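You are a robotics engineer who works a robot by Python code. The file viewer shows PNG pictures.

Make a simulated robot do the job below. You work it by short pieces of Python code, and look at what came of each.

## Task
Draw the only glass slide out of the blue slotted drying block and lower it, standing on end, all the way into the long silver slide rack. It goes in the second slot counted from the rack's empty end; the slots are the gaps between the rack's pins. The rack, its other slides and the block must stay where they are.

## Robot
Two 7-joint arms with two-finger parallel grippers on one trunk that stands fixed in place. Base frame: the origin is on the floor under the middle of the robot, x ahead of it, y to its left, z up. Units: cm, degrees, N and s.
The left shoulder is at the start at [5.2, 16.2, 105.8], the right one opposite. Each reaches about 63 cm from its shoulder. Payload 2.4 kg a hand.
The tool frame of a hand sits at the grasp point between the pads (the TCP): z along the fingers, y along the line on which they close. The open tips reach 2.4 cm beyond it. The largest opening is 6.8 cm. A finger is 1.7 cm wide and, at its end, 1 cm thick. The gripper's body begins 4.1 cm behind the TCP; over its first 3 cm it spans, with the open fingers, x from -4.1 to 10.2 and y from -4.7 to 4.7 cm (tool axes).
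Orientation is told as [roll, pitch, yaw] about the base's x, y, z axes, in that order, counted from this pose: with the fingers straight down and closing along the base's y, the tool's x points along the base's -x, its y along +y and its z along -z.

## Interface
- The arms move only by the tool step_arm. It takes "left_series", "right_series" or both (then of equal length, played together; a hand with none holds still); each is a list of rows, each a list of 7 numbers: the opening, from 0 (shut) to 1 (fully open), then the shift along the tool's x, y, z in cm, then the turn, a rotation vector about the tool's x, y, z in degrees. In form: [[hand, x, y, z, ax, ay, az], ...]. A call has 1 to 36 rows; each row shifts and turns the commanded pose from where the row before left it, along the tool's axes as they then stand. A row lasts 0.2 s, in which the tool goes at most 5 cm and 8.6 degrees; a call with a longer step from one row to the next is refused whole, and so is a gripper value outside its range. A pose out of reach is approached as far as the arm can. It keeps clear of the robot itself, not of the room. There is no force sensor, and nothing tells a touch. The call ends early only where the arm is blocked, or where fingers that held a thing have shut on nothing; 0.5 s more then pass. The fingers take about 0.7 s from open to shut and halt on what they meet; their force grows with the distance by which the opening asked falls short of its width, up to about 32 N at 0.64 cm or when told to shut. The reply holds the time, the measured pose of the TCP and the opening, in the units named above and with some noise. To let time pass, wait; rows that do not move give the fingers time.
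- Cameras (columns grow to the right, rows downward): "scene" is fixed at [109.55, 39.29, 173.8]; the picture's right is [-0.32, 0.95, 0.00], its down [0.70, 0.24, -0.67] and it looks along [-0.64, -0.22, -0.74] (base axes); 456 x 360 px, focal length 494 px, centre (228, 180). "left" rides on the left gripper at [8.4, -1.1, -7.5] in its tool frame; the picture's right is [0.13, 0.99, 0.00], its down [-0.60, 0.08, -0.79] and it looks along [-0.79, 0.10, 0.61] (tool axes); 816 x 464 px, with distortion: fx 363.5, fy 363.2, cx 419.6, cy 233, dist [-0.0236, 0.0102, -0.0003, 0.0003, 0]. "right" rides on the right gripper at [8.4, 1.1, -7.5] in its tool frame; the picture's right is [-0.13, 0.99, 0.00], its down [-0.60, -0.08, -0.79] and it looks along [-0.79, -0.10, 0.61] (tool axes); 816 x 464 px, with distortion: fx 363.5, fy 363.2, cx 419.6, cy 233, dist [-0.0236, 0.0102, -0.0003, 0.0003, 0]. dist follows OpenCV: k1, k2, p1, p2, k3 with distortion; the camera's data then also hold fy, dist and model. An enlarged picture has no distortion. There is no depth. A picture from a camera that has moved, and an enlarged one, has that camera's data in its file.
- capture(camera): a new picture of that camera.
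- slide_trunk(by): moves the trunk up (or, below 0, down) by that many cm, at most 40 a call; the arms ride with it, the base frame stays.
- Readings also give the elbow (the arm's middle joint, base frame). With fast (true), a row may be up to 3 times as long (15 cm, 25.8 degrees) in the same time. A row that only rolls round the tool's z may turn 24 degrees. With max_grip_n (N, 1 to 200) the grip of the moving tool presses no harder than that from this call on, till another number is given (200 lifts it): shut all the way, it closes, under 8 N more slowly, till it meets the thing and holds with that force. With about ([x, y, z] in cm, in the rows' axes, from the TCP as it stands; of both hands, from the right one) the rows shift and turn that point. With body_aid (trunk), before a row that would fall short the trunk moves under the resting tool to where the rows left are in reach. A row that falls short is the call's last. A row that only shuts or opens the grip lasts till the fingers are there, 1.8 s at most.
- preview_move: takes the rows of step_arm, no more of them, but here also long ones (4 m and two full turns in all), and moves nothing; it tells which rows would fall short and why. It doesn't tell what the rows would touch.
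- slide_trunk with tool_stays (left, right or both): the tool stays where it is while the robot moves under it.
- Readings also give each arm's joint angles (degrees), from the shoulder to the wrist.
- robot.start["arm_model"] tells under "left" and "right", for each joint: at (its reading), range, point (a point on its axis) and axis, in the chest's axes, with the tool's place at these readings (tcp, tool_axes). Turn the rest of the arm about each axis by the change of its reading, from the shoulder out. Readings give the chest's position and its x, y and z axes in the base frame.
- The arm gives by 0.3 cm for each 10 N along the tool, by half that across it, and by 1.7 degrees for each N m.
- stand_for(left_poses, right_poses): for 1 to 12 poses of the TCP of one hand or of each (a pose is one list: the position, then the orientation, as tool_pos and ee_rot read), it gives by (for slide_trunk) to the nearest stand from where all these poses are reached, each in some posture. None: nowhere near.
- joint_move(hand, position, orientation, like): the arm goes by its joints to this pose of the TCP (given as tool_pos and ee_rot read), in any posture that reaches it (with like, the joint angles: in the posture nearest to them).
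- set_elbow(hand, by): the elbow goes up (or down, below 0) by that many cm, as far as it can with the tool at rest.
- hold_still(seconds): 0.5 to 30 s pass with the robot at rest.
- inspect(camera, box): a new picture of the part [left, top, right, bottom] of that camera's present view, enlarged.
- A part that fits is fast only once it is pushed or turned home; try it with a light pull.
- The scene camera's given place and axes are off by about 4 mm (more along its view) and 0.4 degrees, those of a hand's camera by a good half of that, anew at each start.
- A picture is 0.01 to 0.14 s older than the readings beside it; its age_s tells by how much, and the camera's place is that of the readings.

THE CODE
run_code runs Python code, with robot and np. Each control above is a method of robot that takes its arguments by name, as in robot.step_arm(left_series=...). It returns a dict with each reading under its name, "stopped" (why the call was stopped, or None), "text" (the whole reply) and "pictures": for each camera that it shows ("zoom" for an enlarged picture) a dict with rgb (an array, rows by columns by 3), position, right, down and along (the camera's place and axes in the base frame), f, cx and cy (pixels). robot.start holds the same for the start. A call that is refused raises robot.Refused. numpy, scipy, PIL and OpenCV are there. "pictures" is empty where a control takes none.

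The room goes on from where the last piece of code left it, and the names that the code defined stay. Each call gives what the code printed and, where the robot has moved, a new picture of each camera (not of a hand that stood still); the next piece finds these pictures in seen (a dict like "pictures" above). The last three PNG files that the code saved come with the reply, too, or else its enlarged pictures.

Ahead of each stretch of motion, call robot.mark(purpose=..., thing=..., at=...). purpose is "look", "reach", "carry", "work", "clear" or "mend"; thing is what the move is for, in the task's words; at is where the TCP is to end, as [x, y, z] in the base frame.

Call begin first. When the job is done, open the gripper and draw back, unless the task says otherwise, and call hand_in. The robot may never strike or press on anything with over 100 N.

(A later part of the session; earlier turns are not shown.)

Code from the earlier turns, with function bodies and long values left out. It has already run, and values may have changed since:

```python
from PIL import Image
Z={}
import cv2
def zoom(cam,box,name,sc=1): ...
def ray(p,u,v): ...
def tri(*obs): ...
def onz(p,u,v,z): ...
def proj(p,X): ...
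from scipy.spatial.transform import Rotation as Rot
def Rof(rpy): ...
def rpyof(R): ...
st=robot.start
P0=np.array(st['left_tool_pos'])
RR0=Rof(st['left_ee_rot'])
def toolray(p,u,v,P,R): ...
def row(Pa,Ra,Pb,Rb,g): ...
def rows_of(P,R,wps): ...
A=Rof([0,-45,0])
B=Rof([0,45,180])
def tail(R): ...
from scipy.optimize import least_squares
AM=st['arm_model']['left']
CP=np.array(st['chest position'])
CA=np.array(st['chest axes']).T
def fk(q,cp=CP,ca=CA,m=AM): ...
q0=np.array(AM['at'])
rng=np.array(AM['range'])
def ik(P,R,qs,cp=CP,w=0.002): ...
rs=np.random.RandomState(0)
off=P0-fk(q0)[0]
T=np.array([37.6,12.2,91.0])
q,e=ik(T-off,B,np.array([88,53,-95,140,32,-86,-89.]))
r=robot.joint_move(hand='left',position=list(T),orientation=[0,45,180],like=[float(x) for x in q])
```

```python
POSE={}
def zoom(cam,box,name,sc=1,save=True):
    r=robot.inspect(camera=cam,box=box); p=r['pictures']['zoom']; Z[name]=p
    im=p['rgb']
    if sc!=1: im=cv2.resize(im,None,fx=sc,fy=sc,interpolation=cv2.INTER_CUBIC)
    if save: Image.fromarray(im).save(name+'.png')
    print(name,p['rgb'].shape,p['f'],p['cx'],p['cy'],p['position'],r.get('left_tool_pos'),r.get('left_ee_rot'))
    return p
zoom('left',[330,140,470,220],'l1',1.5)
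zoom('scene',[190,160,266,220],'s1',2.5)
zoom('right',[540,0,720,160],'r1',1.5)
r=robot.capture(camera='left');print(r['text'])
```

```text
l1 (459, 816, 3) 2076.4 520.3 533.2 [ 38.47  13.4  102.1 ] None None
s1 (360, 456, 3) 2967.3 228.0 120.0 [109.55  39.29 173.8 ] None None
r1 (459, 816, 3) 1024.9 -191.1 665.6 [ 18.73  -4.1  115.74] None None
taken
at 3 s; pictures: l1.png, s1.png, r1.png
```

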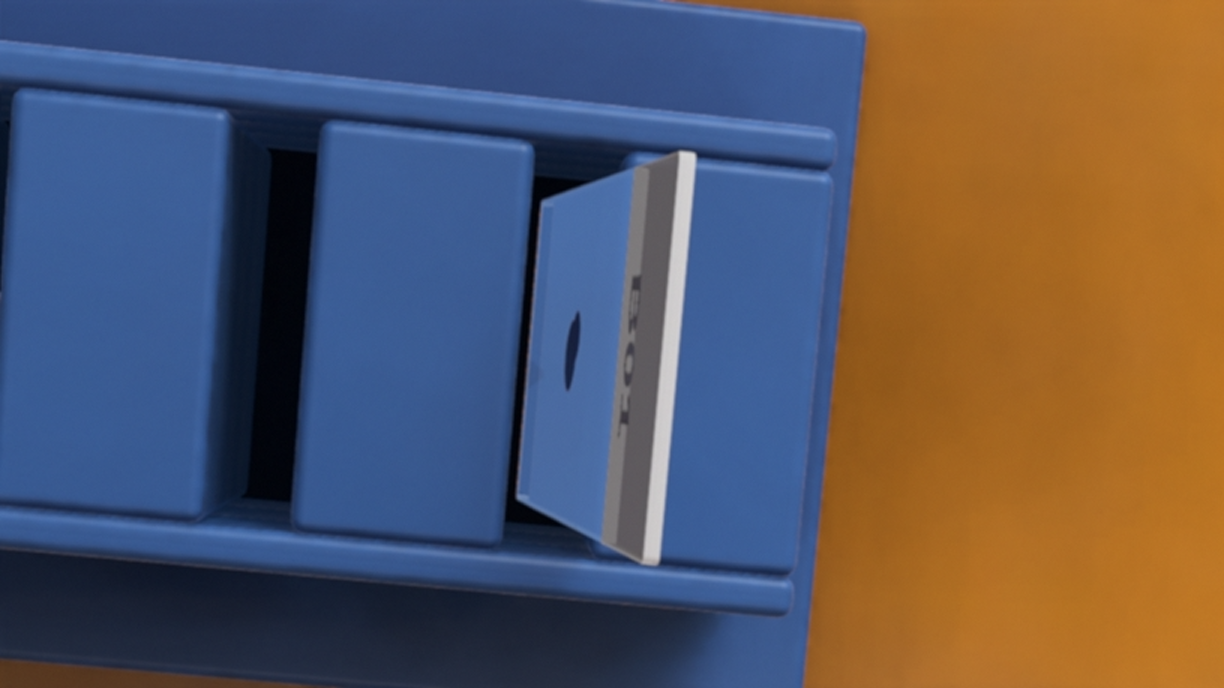

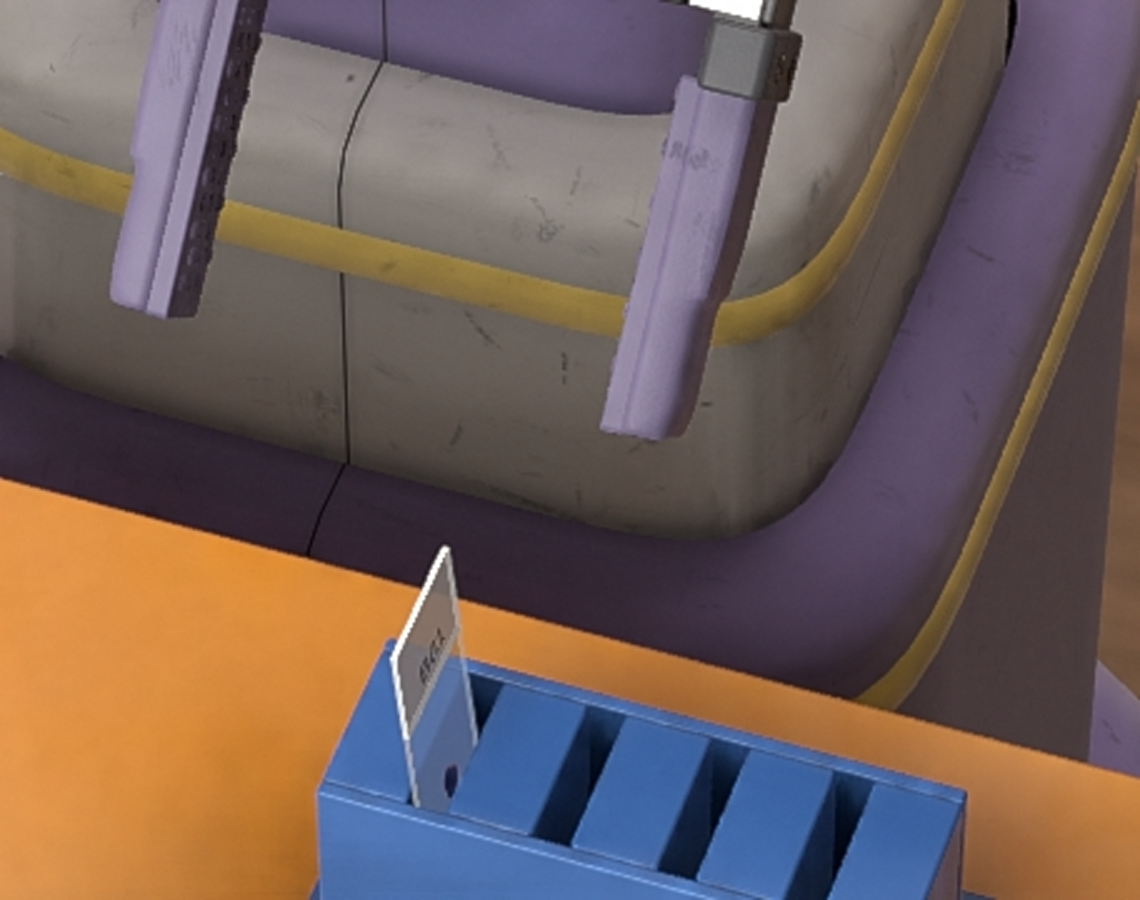

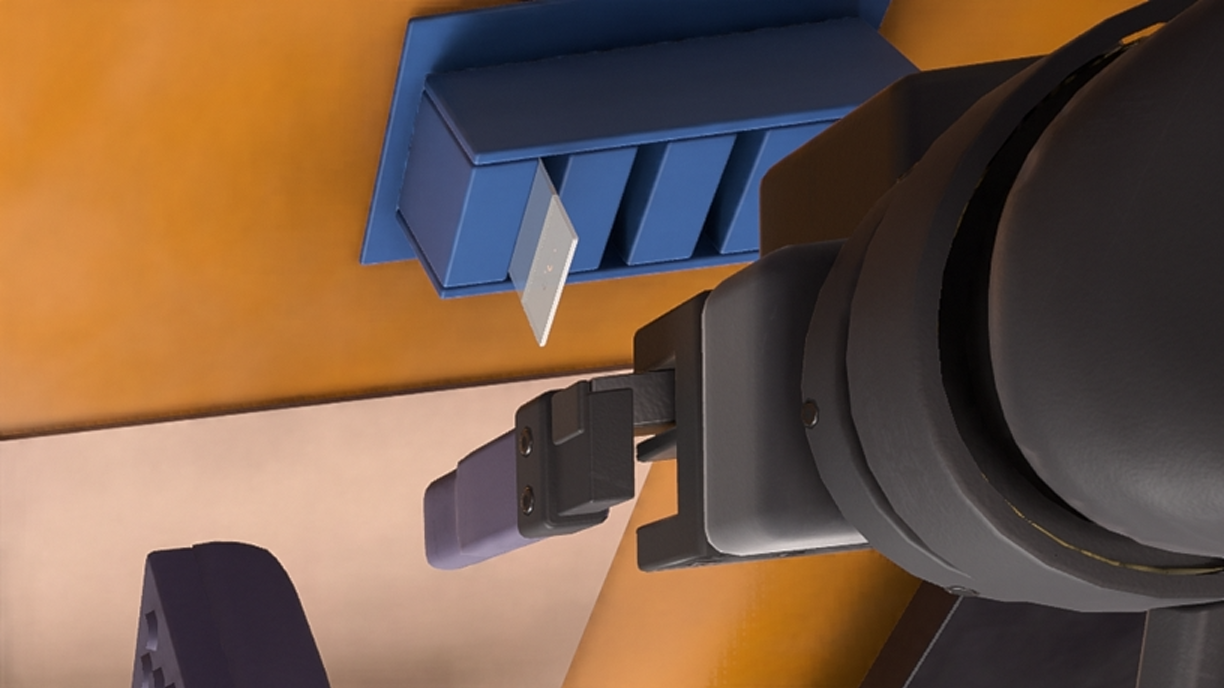

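```python
r=robot.hold_still(seconds=0.5);print(r['text'])
for i in range(4):
    p=robot.capture(camera='left')['pictures']['left'];print(p['position'],p['along'],p['right'])
P1=np.array(r['left_tool_pos']);R1=Rof(r['left_ee_rot'])
print('cam in tool',R1.T@(p['position']-P1),R1.T@p['along'],R1.T@p['right'])
p0=st['pictures']['left'];print('start',RR0.T@(p0['position']-P0),RR0.T@p0['along'],RR0.T@p0['right'])
L=Z['l1']
print('top near',tri((Z['sb2'],401/2,156/2),(L,651/1.5,564/1.5)),tri((Z['rb'],319,265),(L,651/1.5,564/1.5)))
print('top far',tri((Z['sb2'],319/2,333/2),(L,688/1.5,152/1.5)),tri((Z['rb'],281,385),(L,688/1.5,152/1.5)))
for z in(82.6,82.8,83,83.2):
    a=onz(L,651/1.5,564/1.5,z);b=onz(L,688/1.5,152/1.5,z);c=onz(L,522/1.5,499/1.5,z-7.5);d=onz(L,547/1.5,200/1.5,z-7.5)
    print(z,a,b,np.linalg.norm(a-b).round(3),c,d,np.linalg.norm(c-d).round(3))
```

```text
t: 3.9
left_tool_pos: [37.79, 12.16, 90.84]
left_ee_rot: [0.0, 44.8, -179.8]
left_grip_width: 6.81
left_joint angles: [88.9, 53.8, -90.0, 139.5, 36.3, -86.7, -92.5]
left_elbow: [21.12, 34.14, 103.7]
right_tool_pos: [27.19, -5.18, 108.28]
right_ee_rot: [-0.2, 0.3, 0.0]
right_grip_width: 6.8
right_joint angles: [123.3, 28.8, -70.9, 109.6, -56.3, 109.7, -89.2]
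right_elbow: [24.68, -25.59, 116.44]
trunk travel left (down, up): [-27.3, 57.7]
chest position: [3.68, 0.08, 106.04]
chest axes: [[0.9908, -0.0001, -0.1353], [0.0, 1.0, -0.0006], [0.1353, 0.0006, 0.9908]]
[ 38.44  13.39 102.08] [-0.127  -0.1022 -0.9866] [ 0.0942 -0.9914  0.0905]
[ 38.44  13.39 102.08] [-0.127  -0.1022 -0.9866] [ 0.0942 -0.9914  0.0905]
[ 38.44  13.39 102.08] [-0.127  -0.1022 -0.9866] [ 0.0942 -0.9914  0.0905]
[ 38.44  13.39 102.08] [-0.127  -0.1022 -0.9866] [ 0.0942 -0.9914  0.0905]
cam in tool [ 8.38435323 -1.22772358 -7.51454028] [-0.78556018  0.10175606  0.61032311] [ 0.12815499  0.99172278 -0.00027849]
start [ 8.45       -0.87296648 -7.4284877 ] [-0.7862      0.10156432  0.60972367] [ 0.1279      0.99180076 -0.00043102]
top near (array([37.39, 12.46, 83.33]), [0.1, 0.1]) (array([37.36, 12.31, 82.27]), [0.0, 0.0])
top far (array([39.83, 12.47, 83.37]), [0.1, 0.1]) (array([39.93, 12.33, 82.17]), [0.03, 0.03])
82.6 [37.38 12.33 82.6 ] [39.92 12.33 82.6 ] 2.54 [37.41 13.07 75.1 ] [39.96 13.08 75.1 ] 2.55
82.8 [37.39 12.34 82.8 ] [39.9  12.34 82.8 ] 2.51 [37.42 13.08 75.3 ] [39.95 13.08 75.3 ] 2.53
83 [37.4  12.35 83.  ] [39.89 12.35 83.  ] 2.49 [37.43 13.08 75.5 ] [39.93 13.08 75.5 ] 2.5
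83.2 [37.41 12.36 83.2 ] [39.88 12.36 83.2 ] 2.47 [37.44 13.08 75.7 ] [39.92 13.08 75.7 ] 2.48
at 4 s; pictures: scene
```

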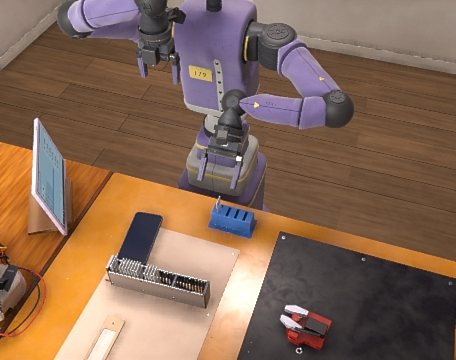

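```python
def camR(p):
    M=np.array([p['right'],p['down'],p['along']]).T;U,_,V=np.linalg.svd(M);return U@V
CT=np.array([8.4,-1.05,-7.5]);CR=RR0.T@camR(p0)
def hand(p):
    R=camR(p)@CR.T;return p['position']-R@CT,R
print(hand(L)[0],rpyof(hand(L)[1]),hand(p0)[0])
camof=lambda n:{'s':0,'l':1,'r':2}[n[0]]
OBS=[ # (picture, point, u, v, sigma_cm)
('sb2','sn',401/2,156/2),('sb2','sf',319/2,333/2),('l1','sn',651/1.5,564/1.5),('l1','sf',688/1.5,152/1.5),('rb','sn',319,265),('rb','sf',281,385),
('sb','bfr',110,181),('rb','bfr',168,331),('l1','bfr',835/1.5,130/1.5),
('sb','bb',90,259),('rb','bb',78,294),('l1','bb',864/1.5,24/1.5),
('sb','bnl',349,182),('rb','bnl',728,105),
('sr2','p1n',711/2,270/2),('rr','p1n',700,214),('sr2','p1f',660/2,358/2),('rr','p1f',699,281),
('sr2','p2n',665/2,259/2),('rr','p2n',680,216),('sr2','p2f',612/2,346/2),('rr','p2f',679,283),
('lr','k1',442,133),('rr','k1',268,142),('lr','k2',385,229),('rr','k2',285,225),('lr','k3',108,214),('rr','k3',75,250),('lr','k4',129,114),('rr','k4',25,172),
('sr3','a1n',861/2,284/2),('lr2','a1n',338,209),('sr3','a1f',795/2,432/2),('lr2','a1f',412,327),
('sr3','a5n',603/2,221/2),('lr2','a5n',57,196),('sr3','a5f',534/2,366/2),('lr2','a5f',148,315),
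]
# finger corners: (picture, hand pose picture, sign x, sign y, u, v)
FO=[('lf1','lf1',1,-1,492,91),('lf1','lf1',-1,-1,513,272),('lf2','lf2',1,1,292,80),('lf2','lf2',-1,1,219,240),
('sf','lf1',-1,-1,181/2,533/2),('sf','lf1',-1,1,581/2,628/2),('s1','l1',1,1,166/2.5,318/2.5),('s1','l1',1,-1,601/2.5,429/2.5),('s1','l1',-1,1,195/2.5,316/2.5)]
def fixed(n,E):
    p=dict(Z[n]);e=E[camof(n)];R=camR(p);p['position']=p['position']+R@e[:3]
    R=R@Rot.from_rotvec(e[3:],degrees=True).as_matrix();p['right'],p['down'],p['along']=R.T;return p
DIST=[('sn','sf',2.49,0.03)]
def bundle(show=True):
    names=sorted({o[1] for o in OBS})
    X0=[tri(*[(Z[o[0]],o[2],o[3]) for o in OBS if o[1]==n])[0] for n in names]
    def res(x):
        E=x[:18].reshape(3,6);F=x[18:21];X=dict(zip(names,x[21:].reshape(-1,3)));out=[]
        C={n:fixed(n,E) for n in {o[0] for o in OBS}|{o[0] for o in FO}}
        def add(p,Y,u,v):
            d=np.linalg.norm(Y-p['position']);out.extend((proj(p,Y)-[u,v])/p['f']*d/(0.015+0.0004*d))
        for n,k,u,v in OBS: add(C[n],X[k],u,v)
        for n,h,sx,sy,u,v in FO:
            P,R=hand(Z[h]);add(C[n],P+R@(F*[sx,sy,1]),u,v)
        for a,b,d,s in DIST: out.append((np.linalg.norm(X[a]-X[b])-d)/s)
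        out.extend(E[0]/[.3,.3,.5,.3,.3,.3]);out.extend(E[1]/[.15,.15,.25,.17,.17,.17]);out.extend(E[2]/[.25,.25,.3,.2,.2,.2])
        out.extend((F-[.83,3.48,2.38])/[.03,.08,.04])
        return np.array(out)
    s=least_squares(res,np.r_[np.zeros(18),.83,3.48,2.38,np.ravel(X0)])
    E=s.x[:18].reshape(3,6);X=dict(zip(names,s.x[21:].reshape(-1,3)))
    if show:
        print(E.round(2),s.x[18:21].round(2),'cost',s.cost,len(s.fun));print(s.fun.round(1))
        for n in names: print(n,X[n].round(2))
    return E,X
E,X=bundle()
```

```text
[37.80893823 12.34434827 90.85895482] [   0.01785011   44.84863602 -179.71380376] [ 36.11        29.18690844 104.63817883]
[[-0.1   0.07 -0.05 -0.15 -0.05  0.07]
 [-0.01 -0.03  0.23 -0.15  0.   -0.04]
 [ 0.07  0.22 -0.07 -0.07  0.11 -0.03]] [0.83 3.49 2.37] cost 5.376964668356382 116
[ 0.2 -0.7 -0.   0.2  0.1 -0.5  0.1  0.   0.1 -0.3  0.1  0.   0.1  0.5 -0.3  0.6 -0.3  0.6  0.3 -0.  -0.1  0.  -0.  -0.  -0.2  0.1  0.1 -0.  -0.4  0.   0.2
 -0.1 -0.1  0.   0.  -0.  -0.2  0.   0.1 -0.   0.2 -0.  -0.1  0.  -0.1  0.5  0.  -0.6  0.1 -0.3 -0.   0.4  0.1 -0.5 -0.   0.6 -0.1  0.4  0.  -0.6 -0.3 -0.3
  0.2 -0.   0.3  0.3 -0.2  0.  -0.6 -0.6  0.3 -0.1  0.6  0.5 -0.3  0.1 -0.3  0.2  0.2 -0.3  0.  -0.2  0.1  0.2  0.1  0.3 -0.1 -0.3 -0.1  0.3 -0.1 -0.1  0.2
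  0.  -0.  -0.3  0.2 -0.1 -0.5 -0.2  0.2 -0.1 -0.2  0.9 -0.9  0.  -0.2  0.3  0.9 -0.2 -0.4  0.5 -0.1  0.   0.2 -0.2]
a1f [62.68  6.27 82.81]
a1n [60.24  6.1  82.8 ]
a5f [62.9   2.51 82.83]
a5n [60.46  2.3  82.83]
bb [41.59 10.53 75.09]
bfr [40.32 11.13 79.37]
bnl [36.96 21.04 79.35]
k1 [59.97  3.46 76.56]
k2 [59.98  3.48 80.59]
k3 [60.35 -3.74 80.61]
k4 [60.54 -5.33 76.42]
p1f [62.01 16.97 82.84]
p1n [59.95 16.83 81.65]
p2f [62.04 16.33 82.84]
p2n [59.98 16.2  81.64]
sf [39.84 12.33 82.69]
sn [37.35 12.33 82.7 ]
at 4 s; pictures: none, as the robot has not moved
```

```python
def now():
    return hand(robot.capture(camera='left')['pictures']['left'])
def ease(n):
    s=np.arange(1,n+1)/n;return s*s*(3-2*s)
def line(P,R,Pb,Rb,g0,g1,n):
    w=Rot.from_matrix(Rb@R.T).as_rotvec()
    return [(P+(Pb-P)*s,Rot.from_rotvec(w*s).as_matrix()@R,g0+(g1-g0)*min(1,(i+1)/n*1.3)) for i,s in enumerate(ease(n))]
LEAN=Rot.from_euler('x',5.6,degrees=True).as_matrix();RG=LEAN@B;UP=LEAN[:,2]
PG=X['sn']+LEAN@np.array([-0.416,0,1.148]);print(PG)
P,R=now()
rows=rows_of(P,R,line(P,R,PG+1.3*UP,RG,1,0.3,7))
print(robot.preview_move(left_series=rows)['text'])
robot.mark(purpose='reach',thing='glass slide',at=[float(x) for x in PG.round(1)])
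r=robot.step_arm(left_series=rows);print(r['text'])
P,R=now();print(P,rpyof(R),PG+1.3*UP,rpyof(RG))
zoom('left',[320,95,510,202],'l2',1.5)
zoom('scene',[196,178,246,217],'s2',2.5)
```

```text
[36.93609677 12.21682629 83.84276579]
every row is in reach
t: 6.3
left_tool_pos: [36.9, 12.07, 85.18]
left_ee_rot: [-8.0, 44.8, 174.1]
left_grip_width: 2.05
left_joint angles: [80.5, 49.4, -98.2, 136.3, 21.6, -88.7, -90.5]
left_elbow: [21.85, 32.49, 100.37]
right_tool_pos: [27.19, -5.19, 108.28]
right_ee_rot: [-0.2, 0.3, 0.0]
right_grip_width: 6.8
right_joint angles: [123.3, 28.8, -70.9, 109.6, -56.3, 109.7, -89.2]
right_elbow: [24.68, -25.59, 116.44]
left joints allow a turn about the tool's z of: [120.0, -330.0]
trunk travel left (down, up): [-27.3, 57.7]
chest position: [3.68, 0.07, 106.04]
chest axes: [[0.9908, -0.0001, -0.1353], [0.0, 1.0, -0.0005], [0.1353, 0.0005, 0.9908]]
[37.05776612 12.02663067 85.32790371] [ -7.76957661  44.75630818 174.29131487] [36.93609677 12.08996852 85.13656141] [ -7.89456889  44.72719857 174.42655788]
l2 (459, 816, 3) 1549.2 427.7 591.2 [37.69 11.99 96.62] None None
s2 (360, 456, 3) 4510.3 291.8 20.4 [109.55  39.29 173.8 ] None None
at 6 s; pictures: scene, left, l2.png, s2.png
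```

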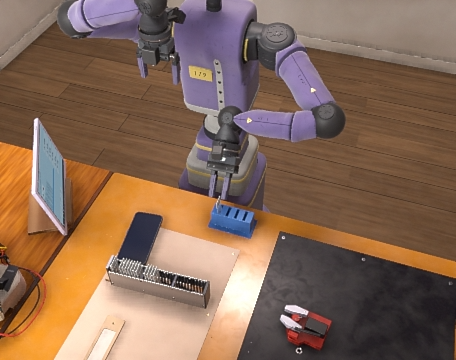

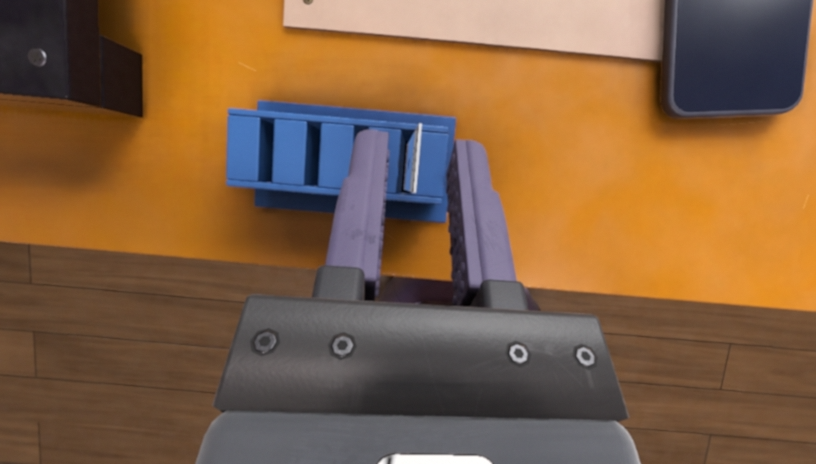

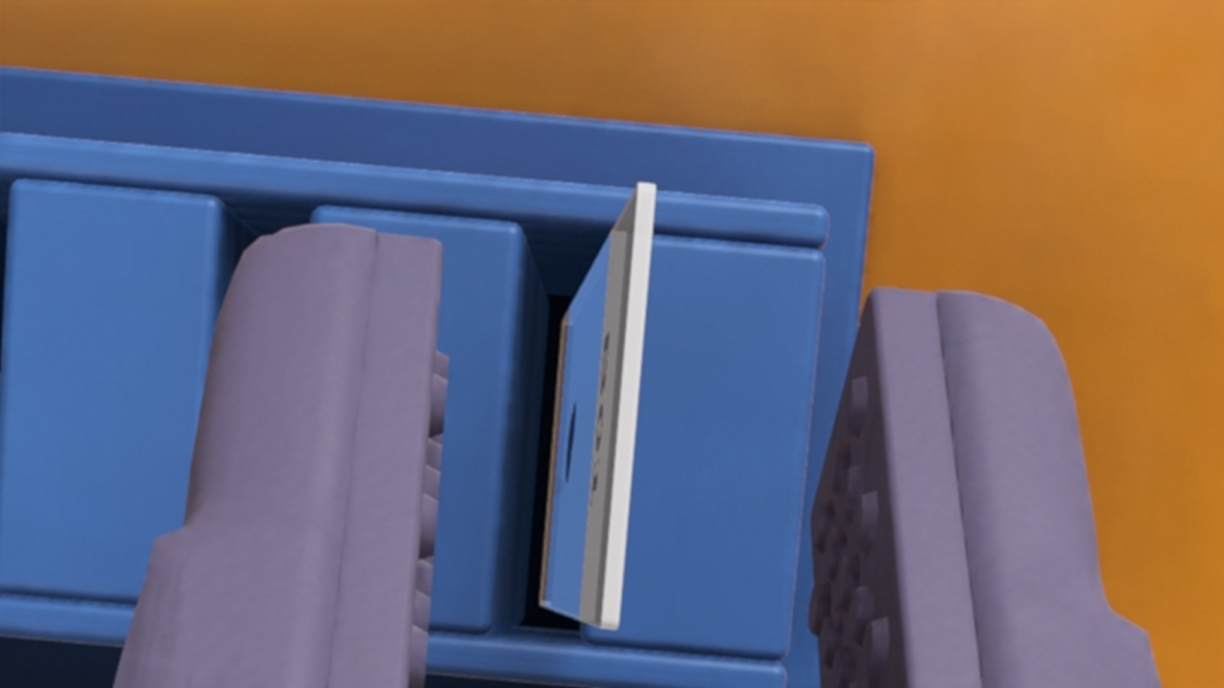

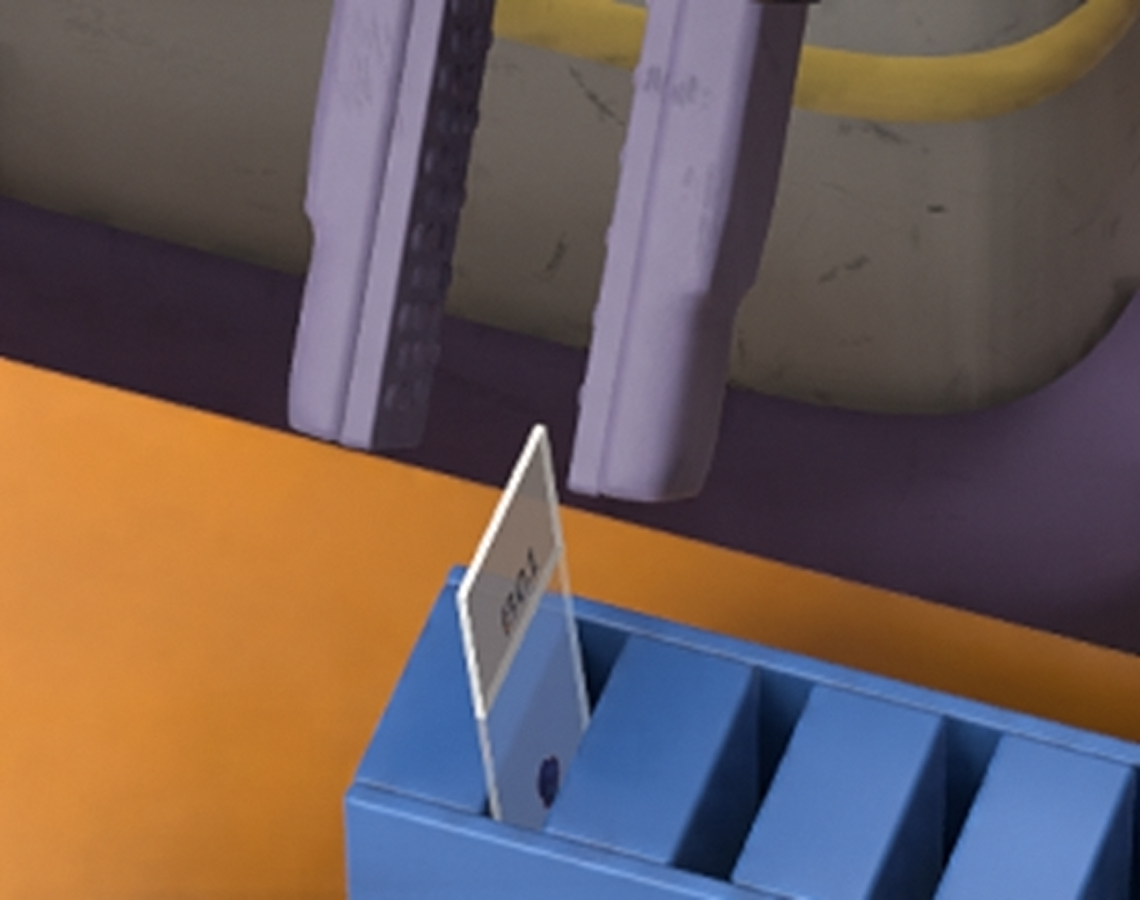

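```python
READ={0:np.array(st['left_tool_pos']),1:P1,2:np.array(r['left_tool_pos'])}
STN={'lr':0,'lr2':0,'lf1':0,'lf2':0,'l1':1,'l2':2}
WID={0:6.81,1:6.81,2:2.05}
OBS+=[('l2','sn',609/1.5,628/1.5),('l2','sf',647/1.5,183/1.5),('l2','bfr',829/1.5,207/1.5),('l2','bb',873/1.5,145/1.5),
('s2','sn',540/2.5,426/2.5),('s2','sf',462/2.5,595/2.5),
('l1','d1',228/1.5,110/1.5),('l2','d1',221/1.5,199/1.5),('l1','d2',531/1.5,143/1.5),('l2','d2',520/1.5,223/1.5),('l1','d3',15/1.5,90/1.5),('l2','d3',13/1.5,180/1.5),
('l1','d4',795/1.5,574/1.5),('l2','d4',785/1.5,657/1.5),('l1','sbn',522/1.5,499/1.5),('l2','sbn',545/1.5,604/1.5),('l1','sbf',547/1.5,200/1.5),('l2','sbf',568/1.5,319/1.5)]
FO+=[('l2','l2',1,-1,441/1.5,240/1.5),('l2','l2',1,1,872/1.5,288/1.5),('l2','l2',-1,1,812/1.5,505/1.5),('s2','l2',1,1,370/2.5,449/2.5),('s2','l2',-1,1,421/2.5,445/2.5),('s2','l2',1,-1,569/2.5,489/2.5)]
def bundle(show=True,only=None):
    names=sorted({o[1] for o in OBS});ns=max(STN.values())+1
    X0=[tri(*[(Z[o[0]],o[2],o[3]) for o in OBS if o[1]==n])[0] for n in names]
    H0={}
    for n,k in STN.items(): H0[k]=hand(Z[n])
    def unpack(x):
        E=x[:18].reshape(3,6);F=x[18:21];D=x[21:21+6*ns].reshape(ns,6);X=dict(zip(names,x[21+6*ns:].reshape(-1,3)))
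        H={k:(H0[k][0]+D[k,:3],Rot.from_rotvec(D[k,3:],degrees=True).as_matrix()@H0[k][1]) for k in H0}
        C={}
        for n in {o[0] for o in OBS}|{o[0] for o in FO}|set(STN):
            if n[0]=='l':
                P,R=H[STN[n]];p=dict(Z[n]);Rc=R@CR;p['position']=P+R@CT+Rc@E[1][:3]
                p['right'],p['down'],p['along']=(Rc@Rot.from_rotvec(E[1][3:],degrees=True).as_matrix()).T;C[n]=p
            else: C[n]=fixed(n,E)
        return E,F,D,X,H,C
    def res(x):
        E,F,D,X,H,C=unpack(x);out=[]
        def add(p,Y,u,v):
            d=np.linalg.norm(Y-p['position']);out.extend((proj(p,Y)-[u,v])/p['f']*d/(0.012+0.0003*d))
        for n,k,u,v in OBS: add(C[n],X[k],u,v)
        for n,h,sx,sy,u,v in FO:
            P,R=H[STN[h]];add(C[n],P+R@((F+[0,WID[STN[h]]/2,0])*[sx,sy,1]),u,v)
        for a,b,d,s in DIST: out.append((np.linalg.norm(X[a]-X[b])-d)/s)
        out.extend(E[0]/[.3,.3,.5,.3,.3,.3]);out.extend(E[1]/[.15,.15,.25,.17,.17,.17]);out.extend(E[2]/[.25,.25,.3,.2,.2,.2])
        out.extend((F-[.83,.08,2.38])/[.03,.08,.04]);out.extend((D/[.12,.12,.12,.1,.1,.1]).ravel())
        return np.array(out)
    s=least_squares(res,np.r_[np.zeros(18),.83,.08,2.38,np.zeros(6*ns),np.ravel(X0)])
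    E,F,D,X,H,C=unpack(s.x)
    if show:
        print(E.round(2),F.round(2),'cost',s.cost,len(s.fun),'max',np.abs(s.fun).max(),np.abs(s.fun).argmax()//2)
        for k in H: print('hand',k,H[k][0].round(2),'minus cam',D[k].round(2),'minus read',(H[k][0]-READ[k]).round(2))
        for n in names:
            if only is None or n[0] in only: print(n,X[n].round(2))
    return E,X,H,C
E,X,H,C=bundle()
P,R=H[2]
for n in('sn','sf','sbn','sbf'): print(n,(B@R.T@(X[n]-P)).round(2))
```

```text
[[-0.14  0.15  0.07 -0.09 -0.05  0.07]
 [-0.01 -0.03  0.28 -0.18 -0.01 -0.01]
 [ 0.03  0.27 -0.13 -0.12  0.13 -0.05]] [0.81 0.08 2.37] cost 24.31489265119267 182 max 4.303619989902268 67
hand 0 [ 36.14  29.15 104.67] minus cam [ 0.03 -0.04  0.03 -0.02 -0.04 -0.  ] minus read [-0.02  0.14 -0.04]
hand 1 [37.82 12.32 90.93] minus cam [ 0.01 -0.02  0.07 -0.03 -0.02 -0.02] minus read [0.03 0.16 0.09]
hand 2 [36.97 12.1  85.19] minus cam [-0.09  0.07 -0.14  0.03  0.04  0.01] minus read [0.07 0.03 0.01]
a1f [62.67  6.28 82.93]
a1n [60.24  6.11 82.92]
a5f [62.89  2.52 82.94]
a5n [60.45  2.31 82.94]
bb [41.59 10.5  75.19]
bfr [40.32 11.1  79.47]
bnl [36.95 21.01 79.43]
d1 [40.04 15.36 79.33]
d2 [40.02 13.23 79.57]
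d3 [40.03 16.81 79.41]
d4 [37.2  11.12 79.89]
k1 [60.01  3.44 76.65]
k2 [60.01  3.47 80.67]
k3 [60.4  -3.76 80.67]
k4 [60.59 -5.34 76.49]
p1f [62.   16.96 82.95]
p1n [59.94 16.81 81.75]
p2f [62.03 16.32 82.95]
p2n [59.97 16.19 81.74]
sbf [39.86 13.03 75.34]
sbn [37.36 13.03 75.42]
sf [39.84 12.31 82.77]
sn [37.35 12.31 82.77]
sn [ 0.38 -0.03 -2.43]
sf [ 2.86 -0.02 -2.42]
sbn [ 0.39 -0.02 -9.81]
sbf [ 2.88 -0.01 -9.89]
at 6 s; pictures: none, as the robot has not moved
```

```python
FO=[o for o in FO if not(o[0]=='l2' and o[2]==-1)]
P,R=H[2]
Pt=P+R@B.T@np.array([-0.035,-0.025,-1.29])
robot.mark(purpose='reach',thing='glass slide',at=[float(x) for x in Pt.round(1)])
rows=rows_of(P,R,line(P,R,Pt,R,0.3,0.3,3))+[[0.3,0,0,0,0,0,0],[0,0,0,0,0,0,0]]
r=robot.step_arm(left_series=rows,max_grip_n=15);print(r['text'])
READ[3]=np.array(r['left_tool_pos']);WID[3]=r['left_grip_width']
zoom('left',[320,85,510,192],'l3',1.5)
zoom('scene',[196,178,246,217],'s3',2.5)
```

```text
t: 8.5
left_tool_pos: [36.87, 12.02, 83.98]
left_ee_rot: [-7.7, 44.9, 174.2]
left_grip_width: 0.0
left_joint angles: [78.6, 49.0, -99.4, 135.0, 18.7, -87.6, -89.7]
left_elbow: [21.72, 32.43, 99.66]
right_tool_pos: [27.18, -5.19, 108.28]
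right_ee_rot: [-0.2, 0.3, 0.0]
right_grip_width: 6.8
right_joint angles: [123.3, 28.8, -70.9, 109.6, -56.3, 109.7, -89.2]
right_elbow: [24.68, -25.59, 116.44]
left joints allow a turn about the tool's z of: [120.0, -330.0]
trunk travel left (down, up): [-27.3, 57.7]
chest position: [3.67, 0.08, 106.04]
chest axes: [[0.9908, -0.0001, -0.1352], [0.0, 1.0, -0.0006], [0.1352, 0.0006, 0.9908]]
l3 (459, 816, 3) 1546.8 427.9 633.4 [37.52 12.08 95.33] None None
s3 (360, 456, 3) 4510.3 291.8 20.4 [109.55  39.29 173.8 ] None None
at 8 s; pictures: scene, left, l3.png, s3.png
```

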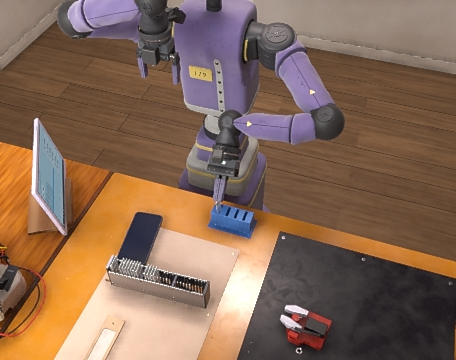

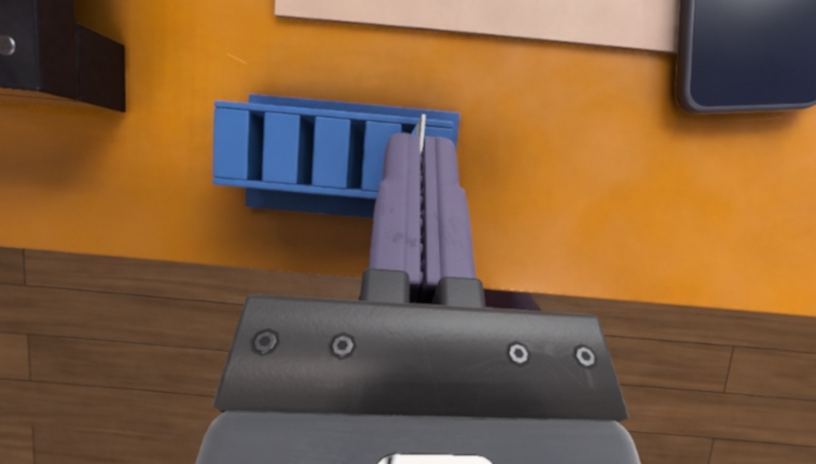

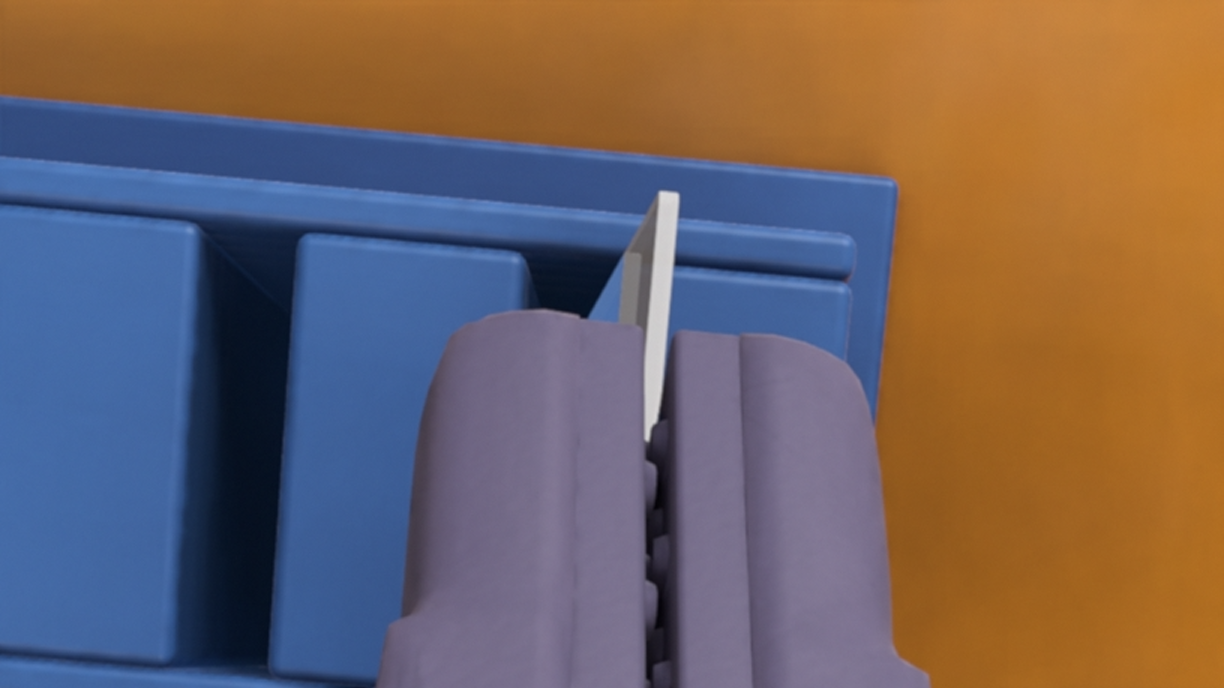

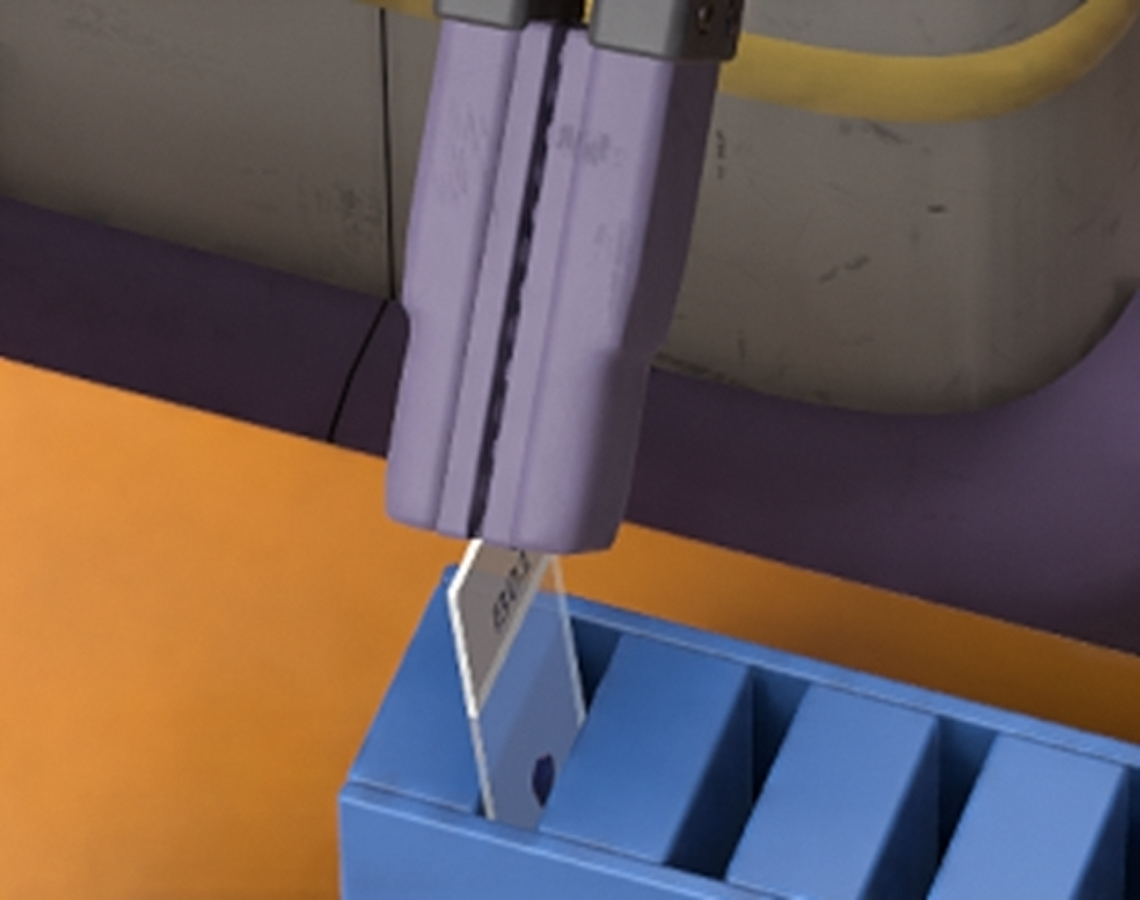

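```python
P=READ[3].copy();R=Rof(r['left_ee_rot'])
Pt=P+np.array([0,-0.3,5.4])
Rt=Rot.from_euler('x',-2.0,degrees=True).as_matrix()@R
# keep the slide near the slot's middle at the block's top while it comes upright a little
Pt[1]+=0.25
rows=rows_of(P,R,line(P,R,Pt,Rt,0,0,7))
print(robot.preview_move(left_series=rows)['text'])
robot.mark(purpose='work',thing='glass slide',at=[float(x) for x in Pt.round(1)])
r=robot.step_arm(left_series=rows);print(r['stopped'],r['left_tool_pos'],r['left_ee_rot'],r['left_grip_width'],r['left_joint angles'])
READ[4]=np.array(r['left_tool_pos']);WID[4]=r['left_grip_width']
zoom('left',[320,85,510,192],'l4',1.5)
zoom('scene',[190,170,250,217],'s4',2.5)
zoom('right',[560,20,720,130],'r4',1.5)
```

```text
every row is in reach
None [36.75, 11.91, 89.39] [-4.8, 44.9, 176.1] 0.0 [85.9, 51.6, -92.0, 140.7, 31.5, -90.7, -92.2]
l4 (459, 816, 3) 1546.8 427.9 633.4 [ 37.62  12.46 100.71] None None
s4 (360, 456, 3) 3758.5 288.8 77.4 [109.55  39.29 173.8 ] None None
r4 (459, 816, 3) 1485.5 -501.7 881.9 [ 18.73  -4.11 115.75] None None
at 10 s; pictures: scene, left, l4.png, s4.png, r4.png
```

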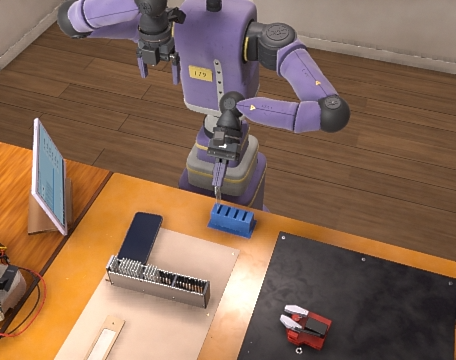

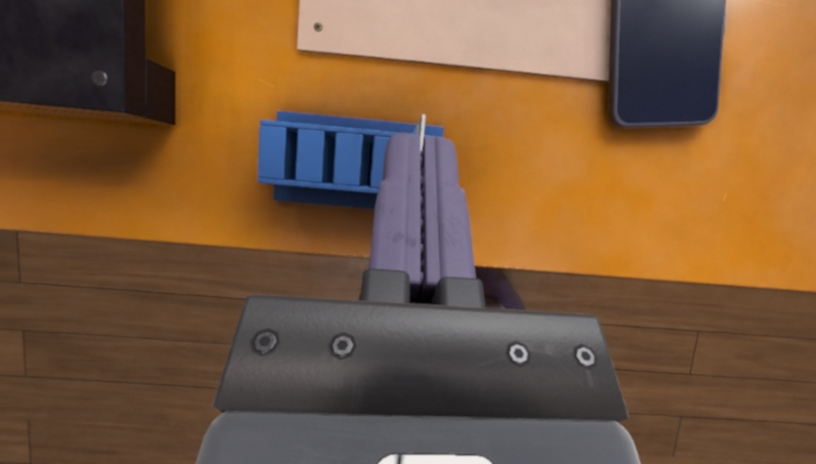

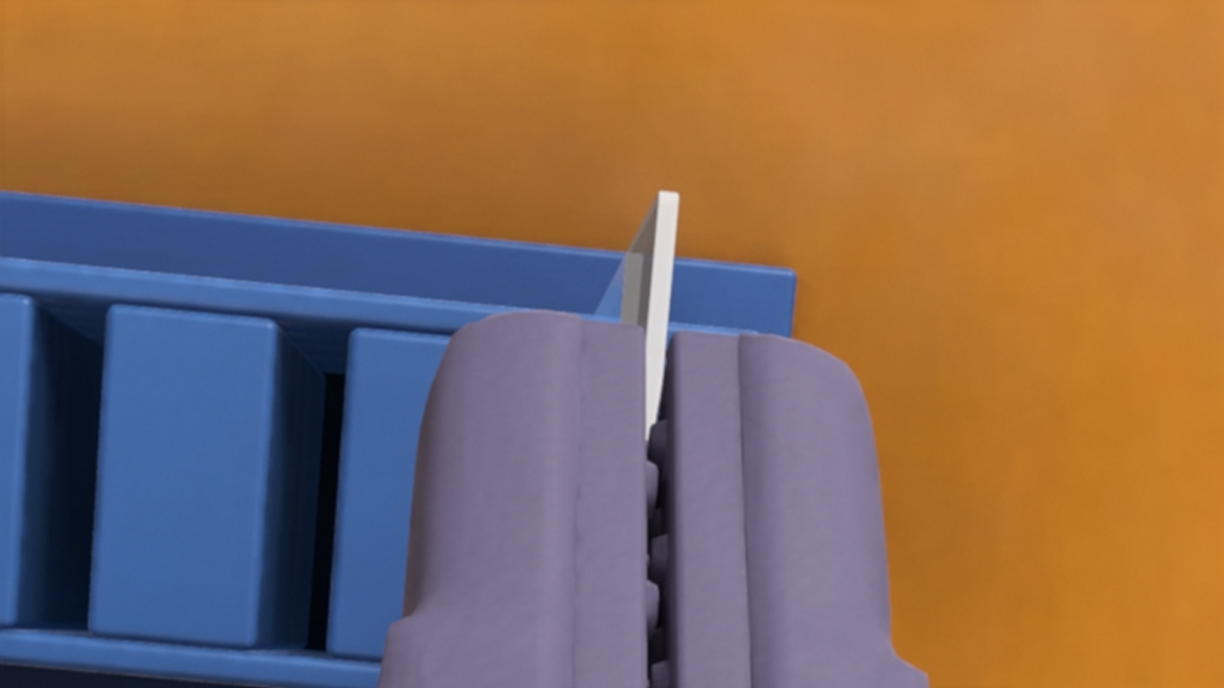

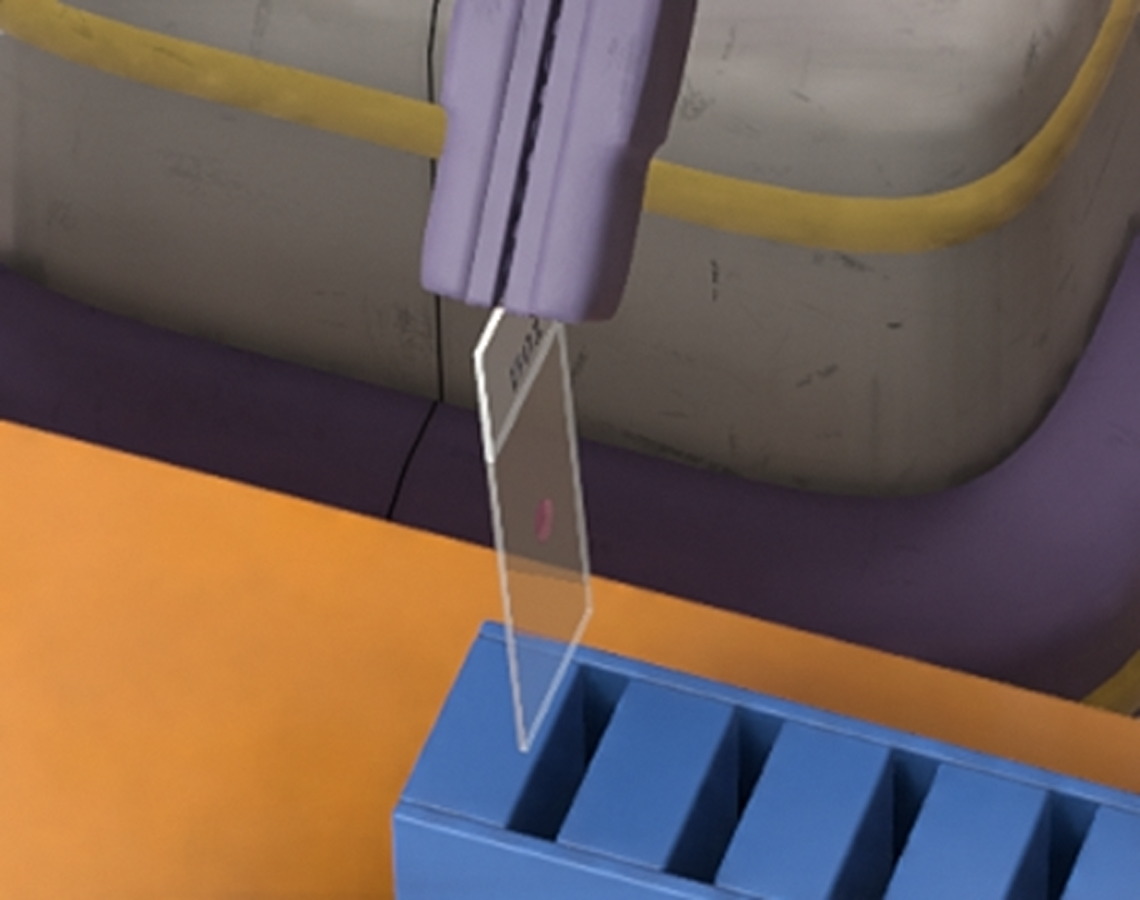

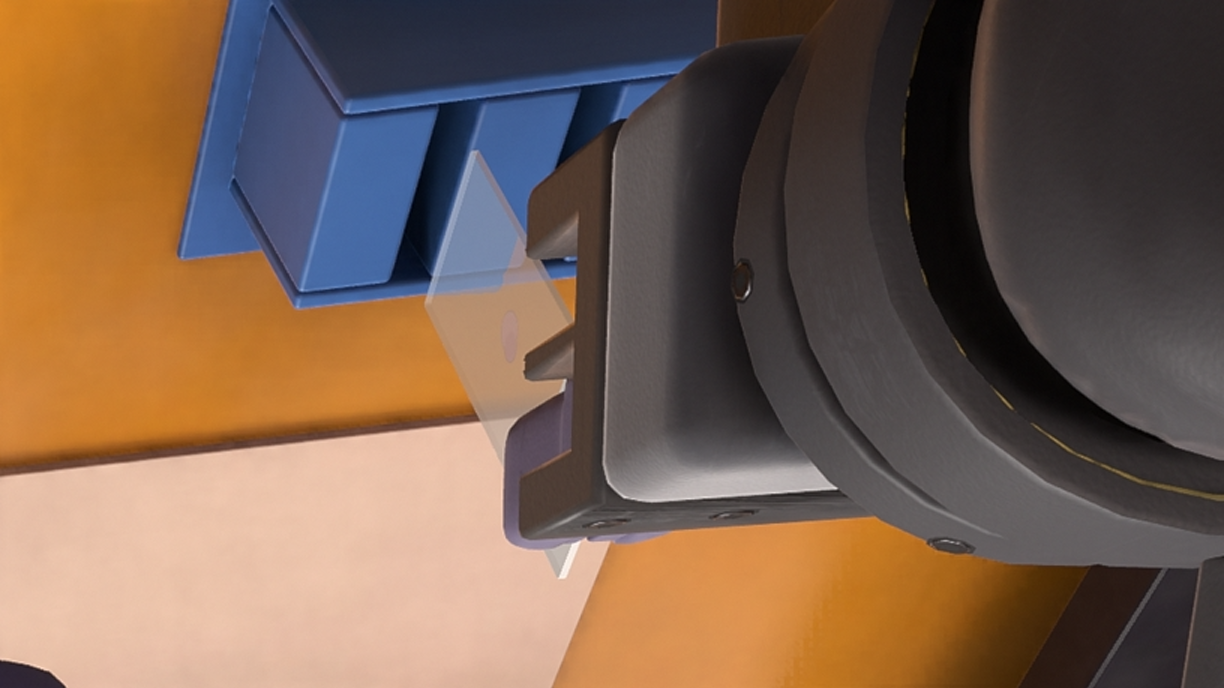

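```python
STN['l3']=3;STN['l4']=4
OBS+=[('l4','h4t',669/1.5,192/1.5),('s4','h4t',479/2.5,354/2.5),('r4','h4t',562/1.5,577/1.5),
('s4','h4bn',589/2.5,611/2.5),('r4','h4bn',475/1.5,150/1.5),('s4','h4bf',524/2.5,751/2.5),('r4','h4bf',428/1.5,305/1.5),
('l3','h3t',669/1.5,192/1.5),('s3','h3t',454/2.5,593/2.5)]
DIST+=[('h4bn','h4bf',2.49,.03)]
E,X,H,C=bundle(only='hp')
P,R=H[4]
for n in('h4t','h4bn','h4bf'): print(n,(B@R.T@(X[n]-P)).round(2))
YAW=Rot.from_euler('z',3.3,degrees=True).as_matrix()
Pt=np.array([55.2,15.6,92.9]);Rt=YAW@B
n=12;w=line(P,R,Pt,Rt,0,0,n)
s=ease(n);w=[(np.array([p[0],p[1],P[2]+(Pt[2]-P[2])*(1-(1-k)**2.5)]),r_,g) for (p,r_,g),k in zip(w,s)]
rows=rows_of(P,R,w)
pv=robot.preview_move(left_series=rows_of(P,R,w+[(np.array([59.25,15.8,92.2]),Rt,0),(np.array([59.25,15.8,84]),Rt,0)]))['text'];print(pv)
if 'every row' in pv:
    robot.mark(purpose='carry',thing='glass slide',at=[59.2,15.8,84.1])
    r=robot.step_arm(left_series=rows);print(r['text'])
    READ[5]=np.array(r['left_tool_pos']);WID[5]=r['left_grip_width']
```

```text
[[-0.15  0.17  0.02 -0.09 -0.04  0.07]
 [-0.01 -0.04  0.27 -0.18  0.   -0.06]
 [ 0.05  0.32 -0.12 -0.12  0.12 -0.06]] [0.83 0.08 2.37] cost 12.027195489641597 211 max 1.265103469681178 86
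hand 0 [ 36.17  29.15 104.68] minus cam [ 0.06 -0.04  0.04 -0.02 -0.05  0.01] minus read [ 0.01  0.14 -0.03]
hand 1 [37.86 12.32 90.93] minus cam [ 0.05 -0.02  0.07 -0.02 -0.02 -0.02] minus read [0.07 0.16 0.09]
hand 2 [37.01 12.1  85.19] minus cam [-0.05  0.08 -0.14  0.03  0.04  0.01] minus read [0.11 0.03 0.01]
hand 3 [36.92 12.12 84.04] minus cam [-0.  0. -0.  0.  0.  0.] minus read [0.05 0.1  0.06]
hand 4 [36.88 12.06 89.4 ] minus cam [-0.11 -0.01 -0.02 -0.    0.   -0.  ] minus read [0.13 0.15 0.01]
h3t [39.89 12.22 82.81]
h4bf [39.84 12.58 80.76]
h4bn [37.36 12.59 80.75]
h4t [39.83 12.12 88.21]
p1f [62.05 16.96 82.97]
p1n [59.99 16.82 81.77]
p2f [62.08 16.32 82.97]
p2n [60.02 16.19 81.76]
h4t [ 2.95 -0.   -1.19]
h4bn [ 0.47  0.02 -8.67]
h4bf [ 2.95  0.02 -8.66]
every row is in reach
t: 12.8
left_tool_pos: [55.04, 15.41, 93.09]
left_ee_rot: [-0.4, 45.0, -176.7]
left_grip_width: 0.0
left_joint angles: [94.0, 38.0, -86.1, 84.9, 49.6, -64.2, -121.5]
left_elbow: [25.61, 28.66, 104.81]
right_tool_pos: [27.19, -5.19, 108.28]
right_ee_rot: [-0.2, 0.2, 0.0]
right_grip_width: 6.8
right_joint angles: [123.5, 28.8, -70.7, 109.6, -56.0, 109.8, -89.1]
right_elbow: [24.68, -25.59, 116.44]
left joints allow a turn about the tool's z of: [60.0, -360.0]
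trunk travel left (down, up): [-27.3, 57.7]
chest position: [3.92, 0.05, 106.09]
chest axes: [[0.9906, -0.0001, -0.1368], [0.0, 1.0, -0.0005], [0.1368, 0.0005, 0.9906]]
at 13 s; pictures: scene, left
```

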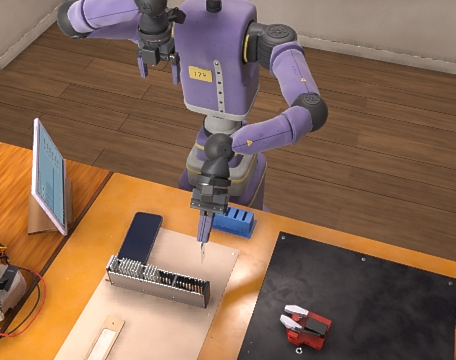

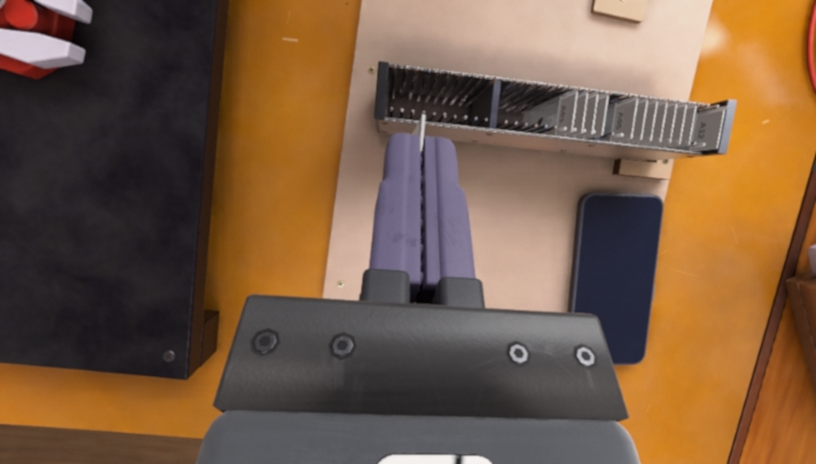

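```python
zoom('left',[366,55,516,140],'l5',1.75)
zoom('scene',[160,232,236,292],'s5',3)
zoom('left',[520,75,750,165],'l5b',1.75)
```

```text
l5 (459, 816, 3) 1940.6 293.1 956.4 [ 55.72  16.4  104.31] None None
s5 (360, 456, 3) 2967.3 408.0 -312.0 [109.55  39.29 173.8 ] None None
l5b (459, 816, 3) 1268.0 -351.2 627.4 [ 55.72  16.4  104.31] None None
at 13 s; pictures: l5.png, s5.png, l5b.png
```

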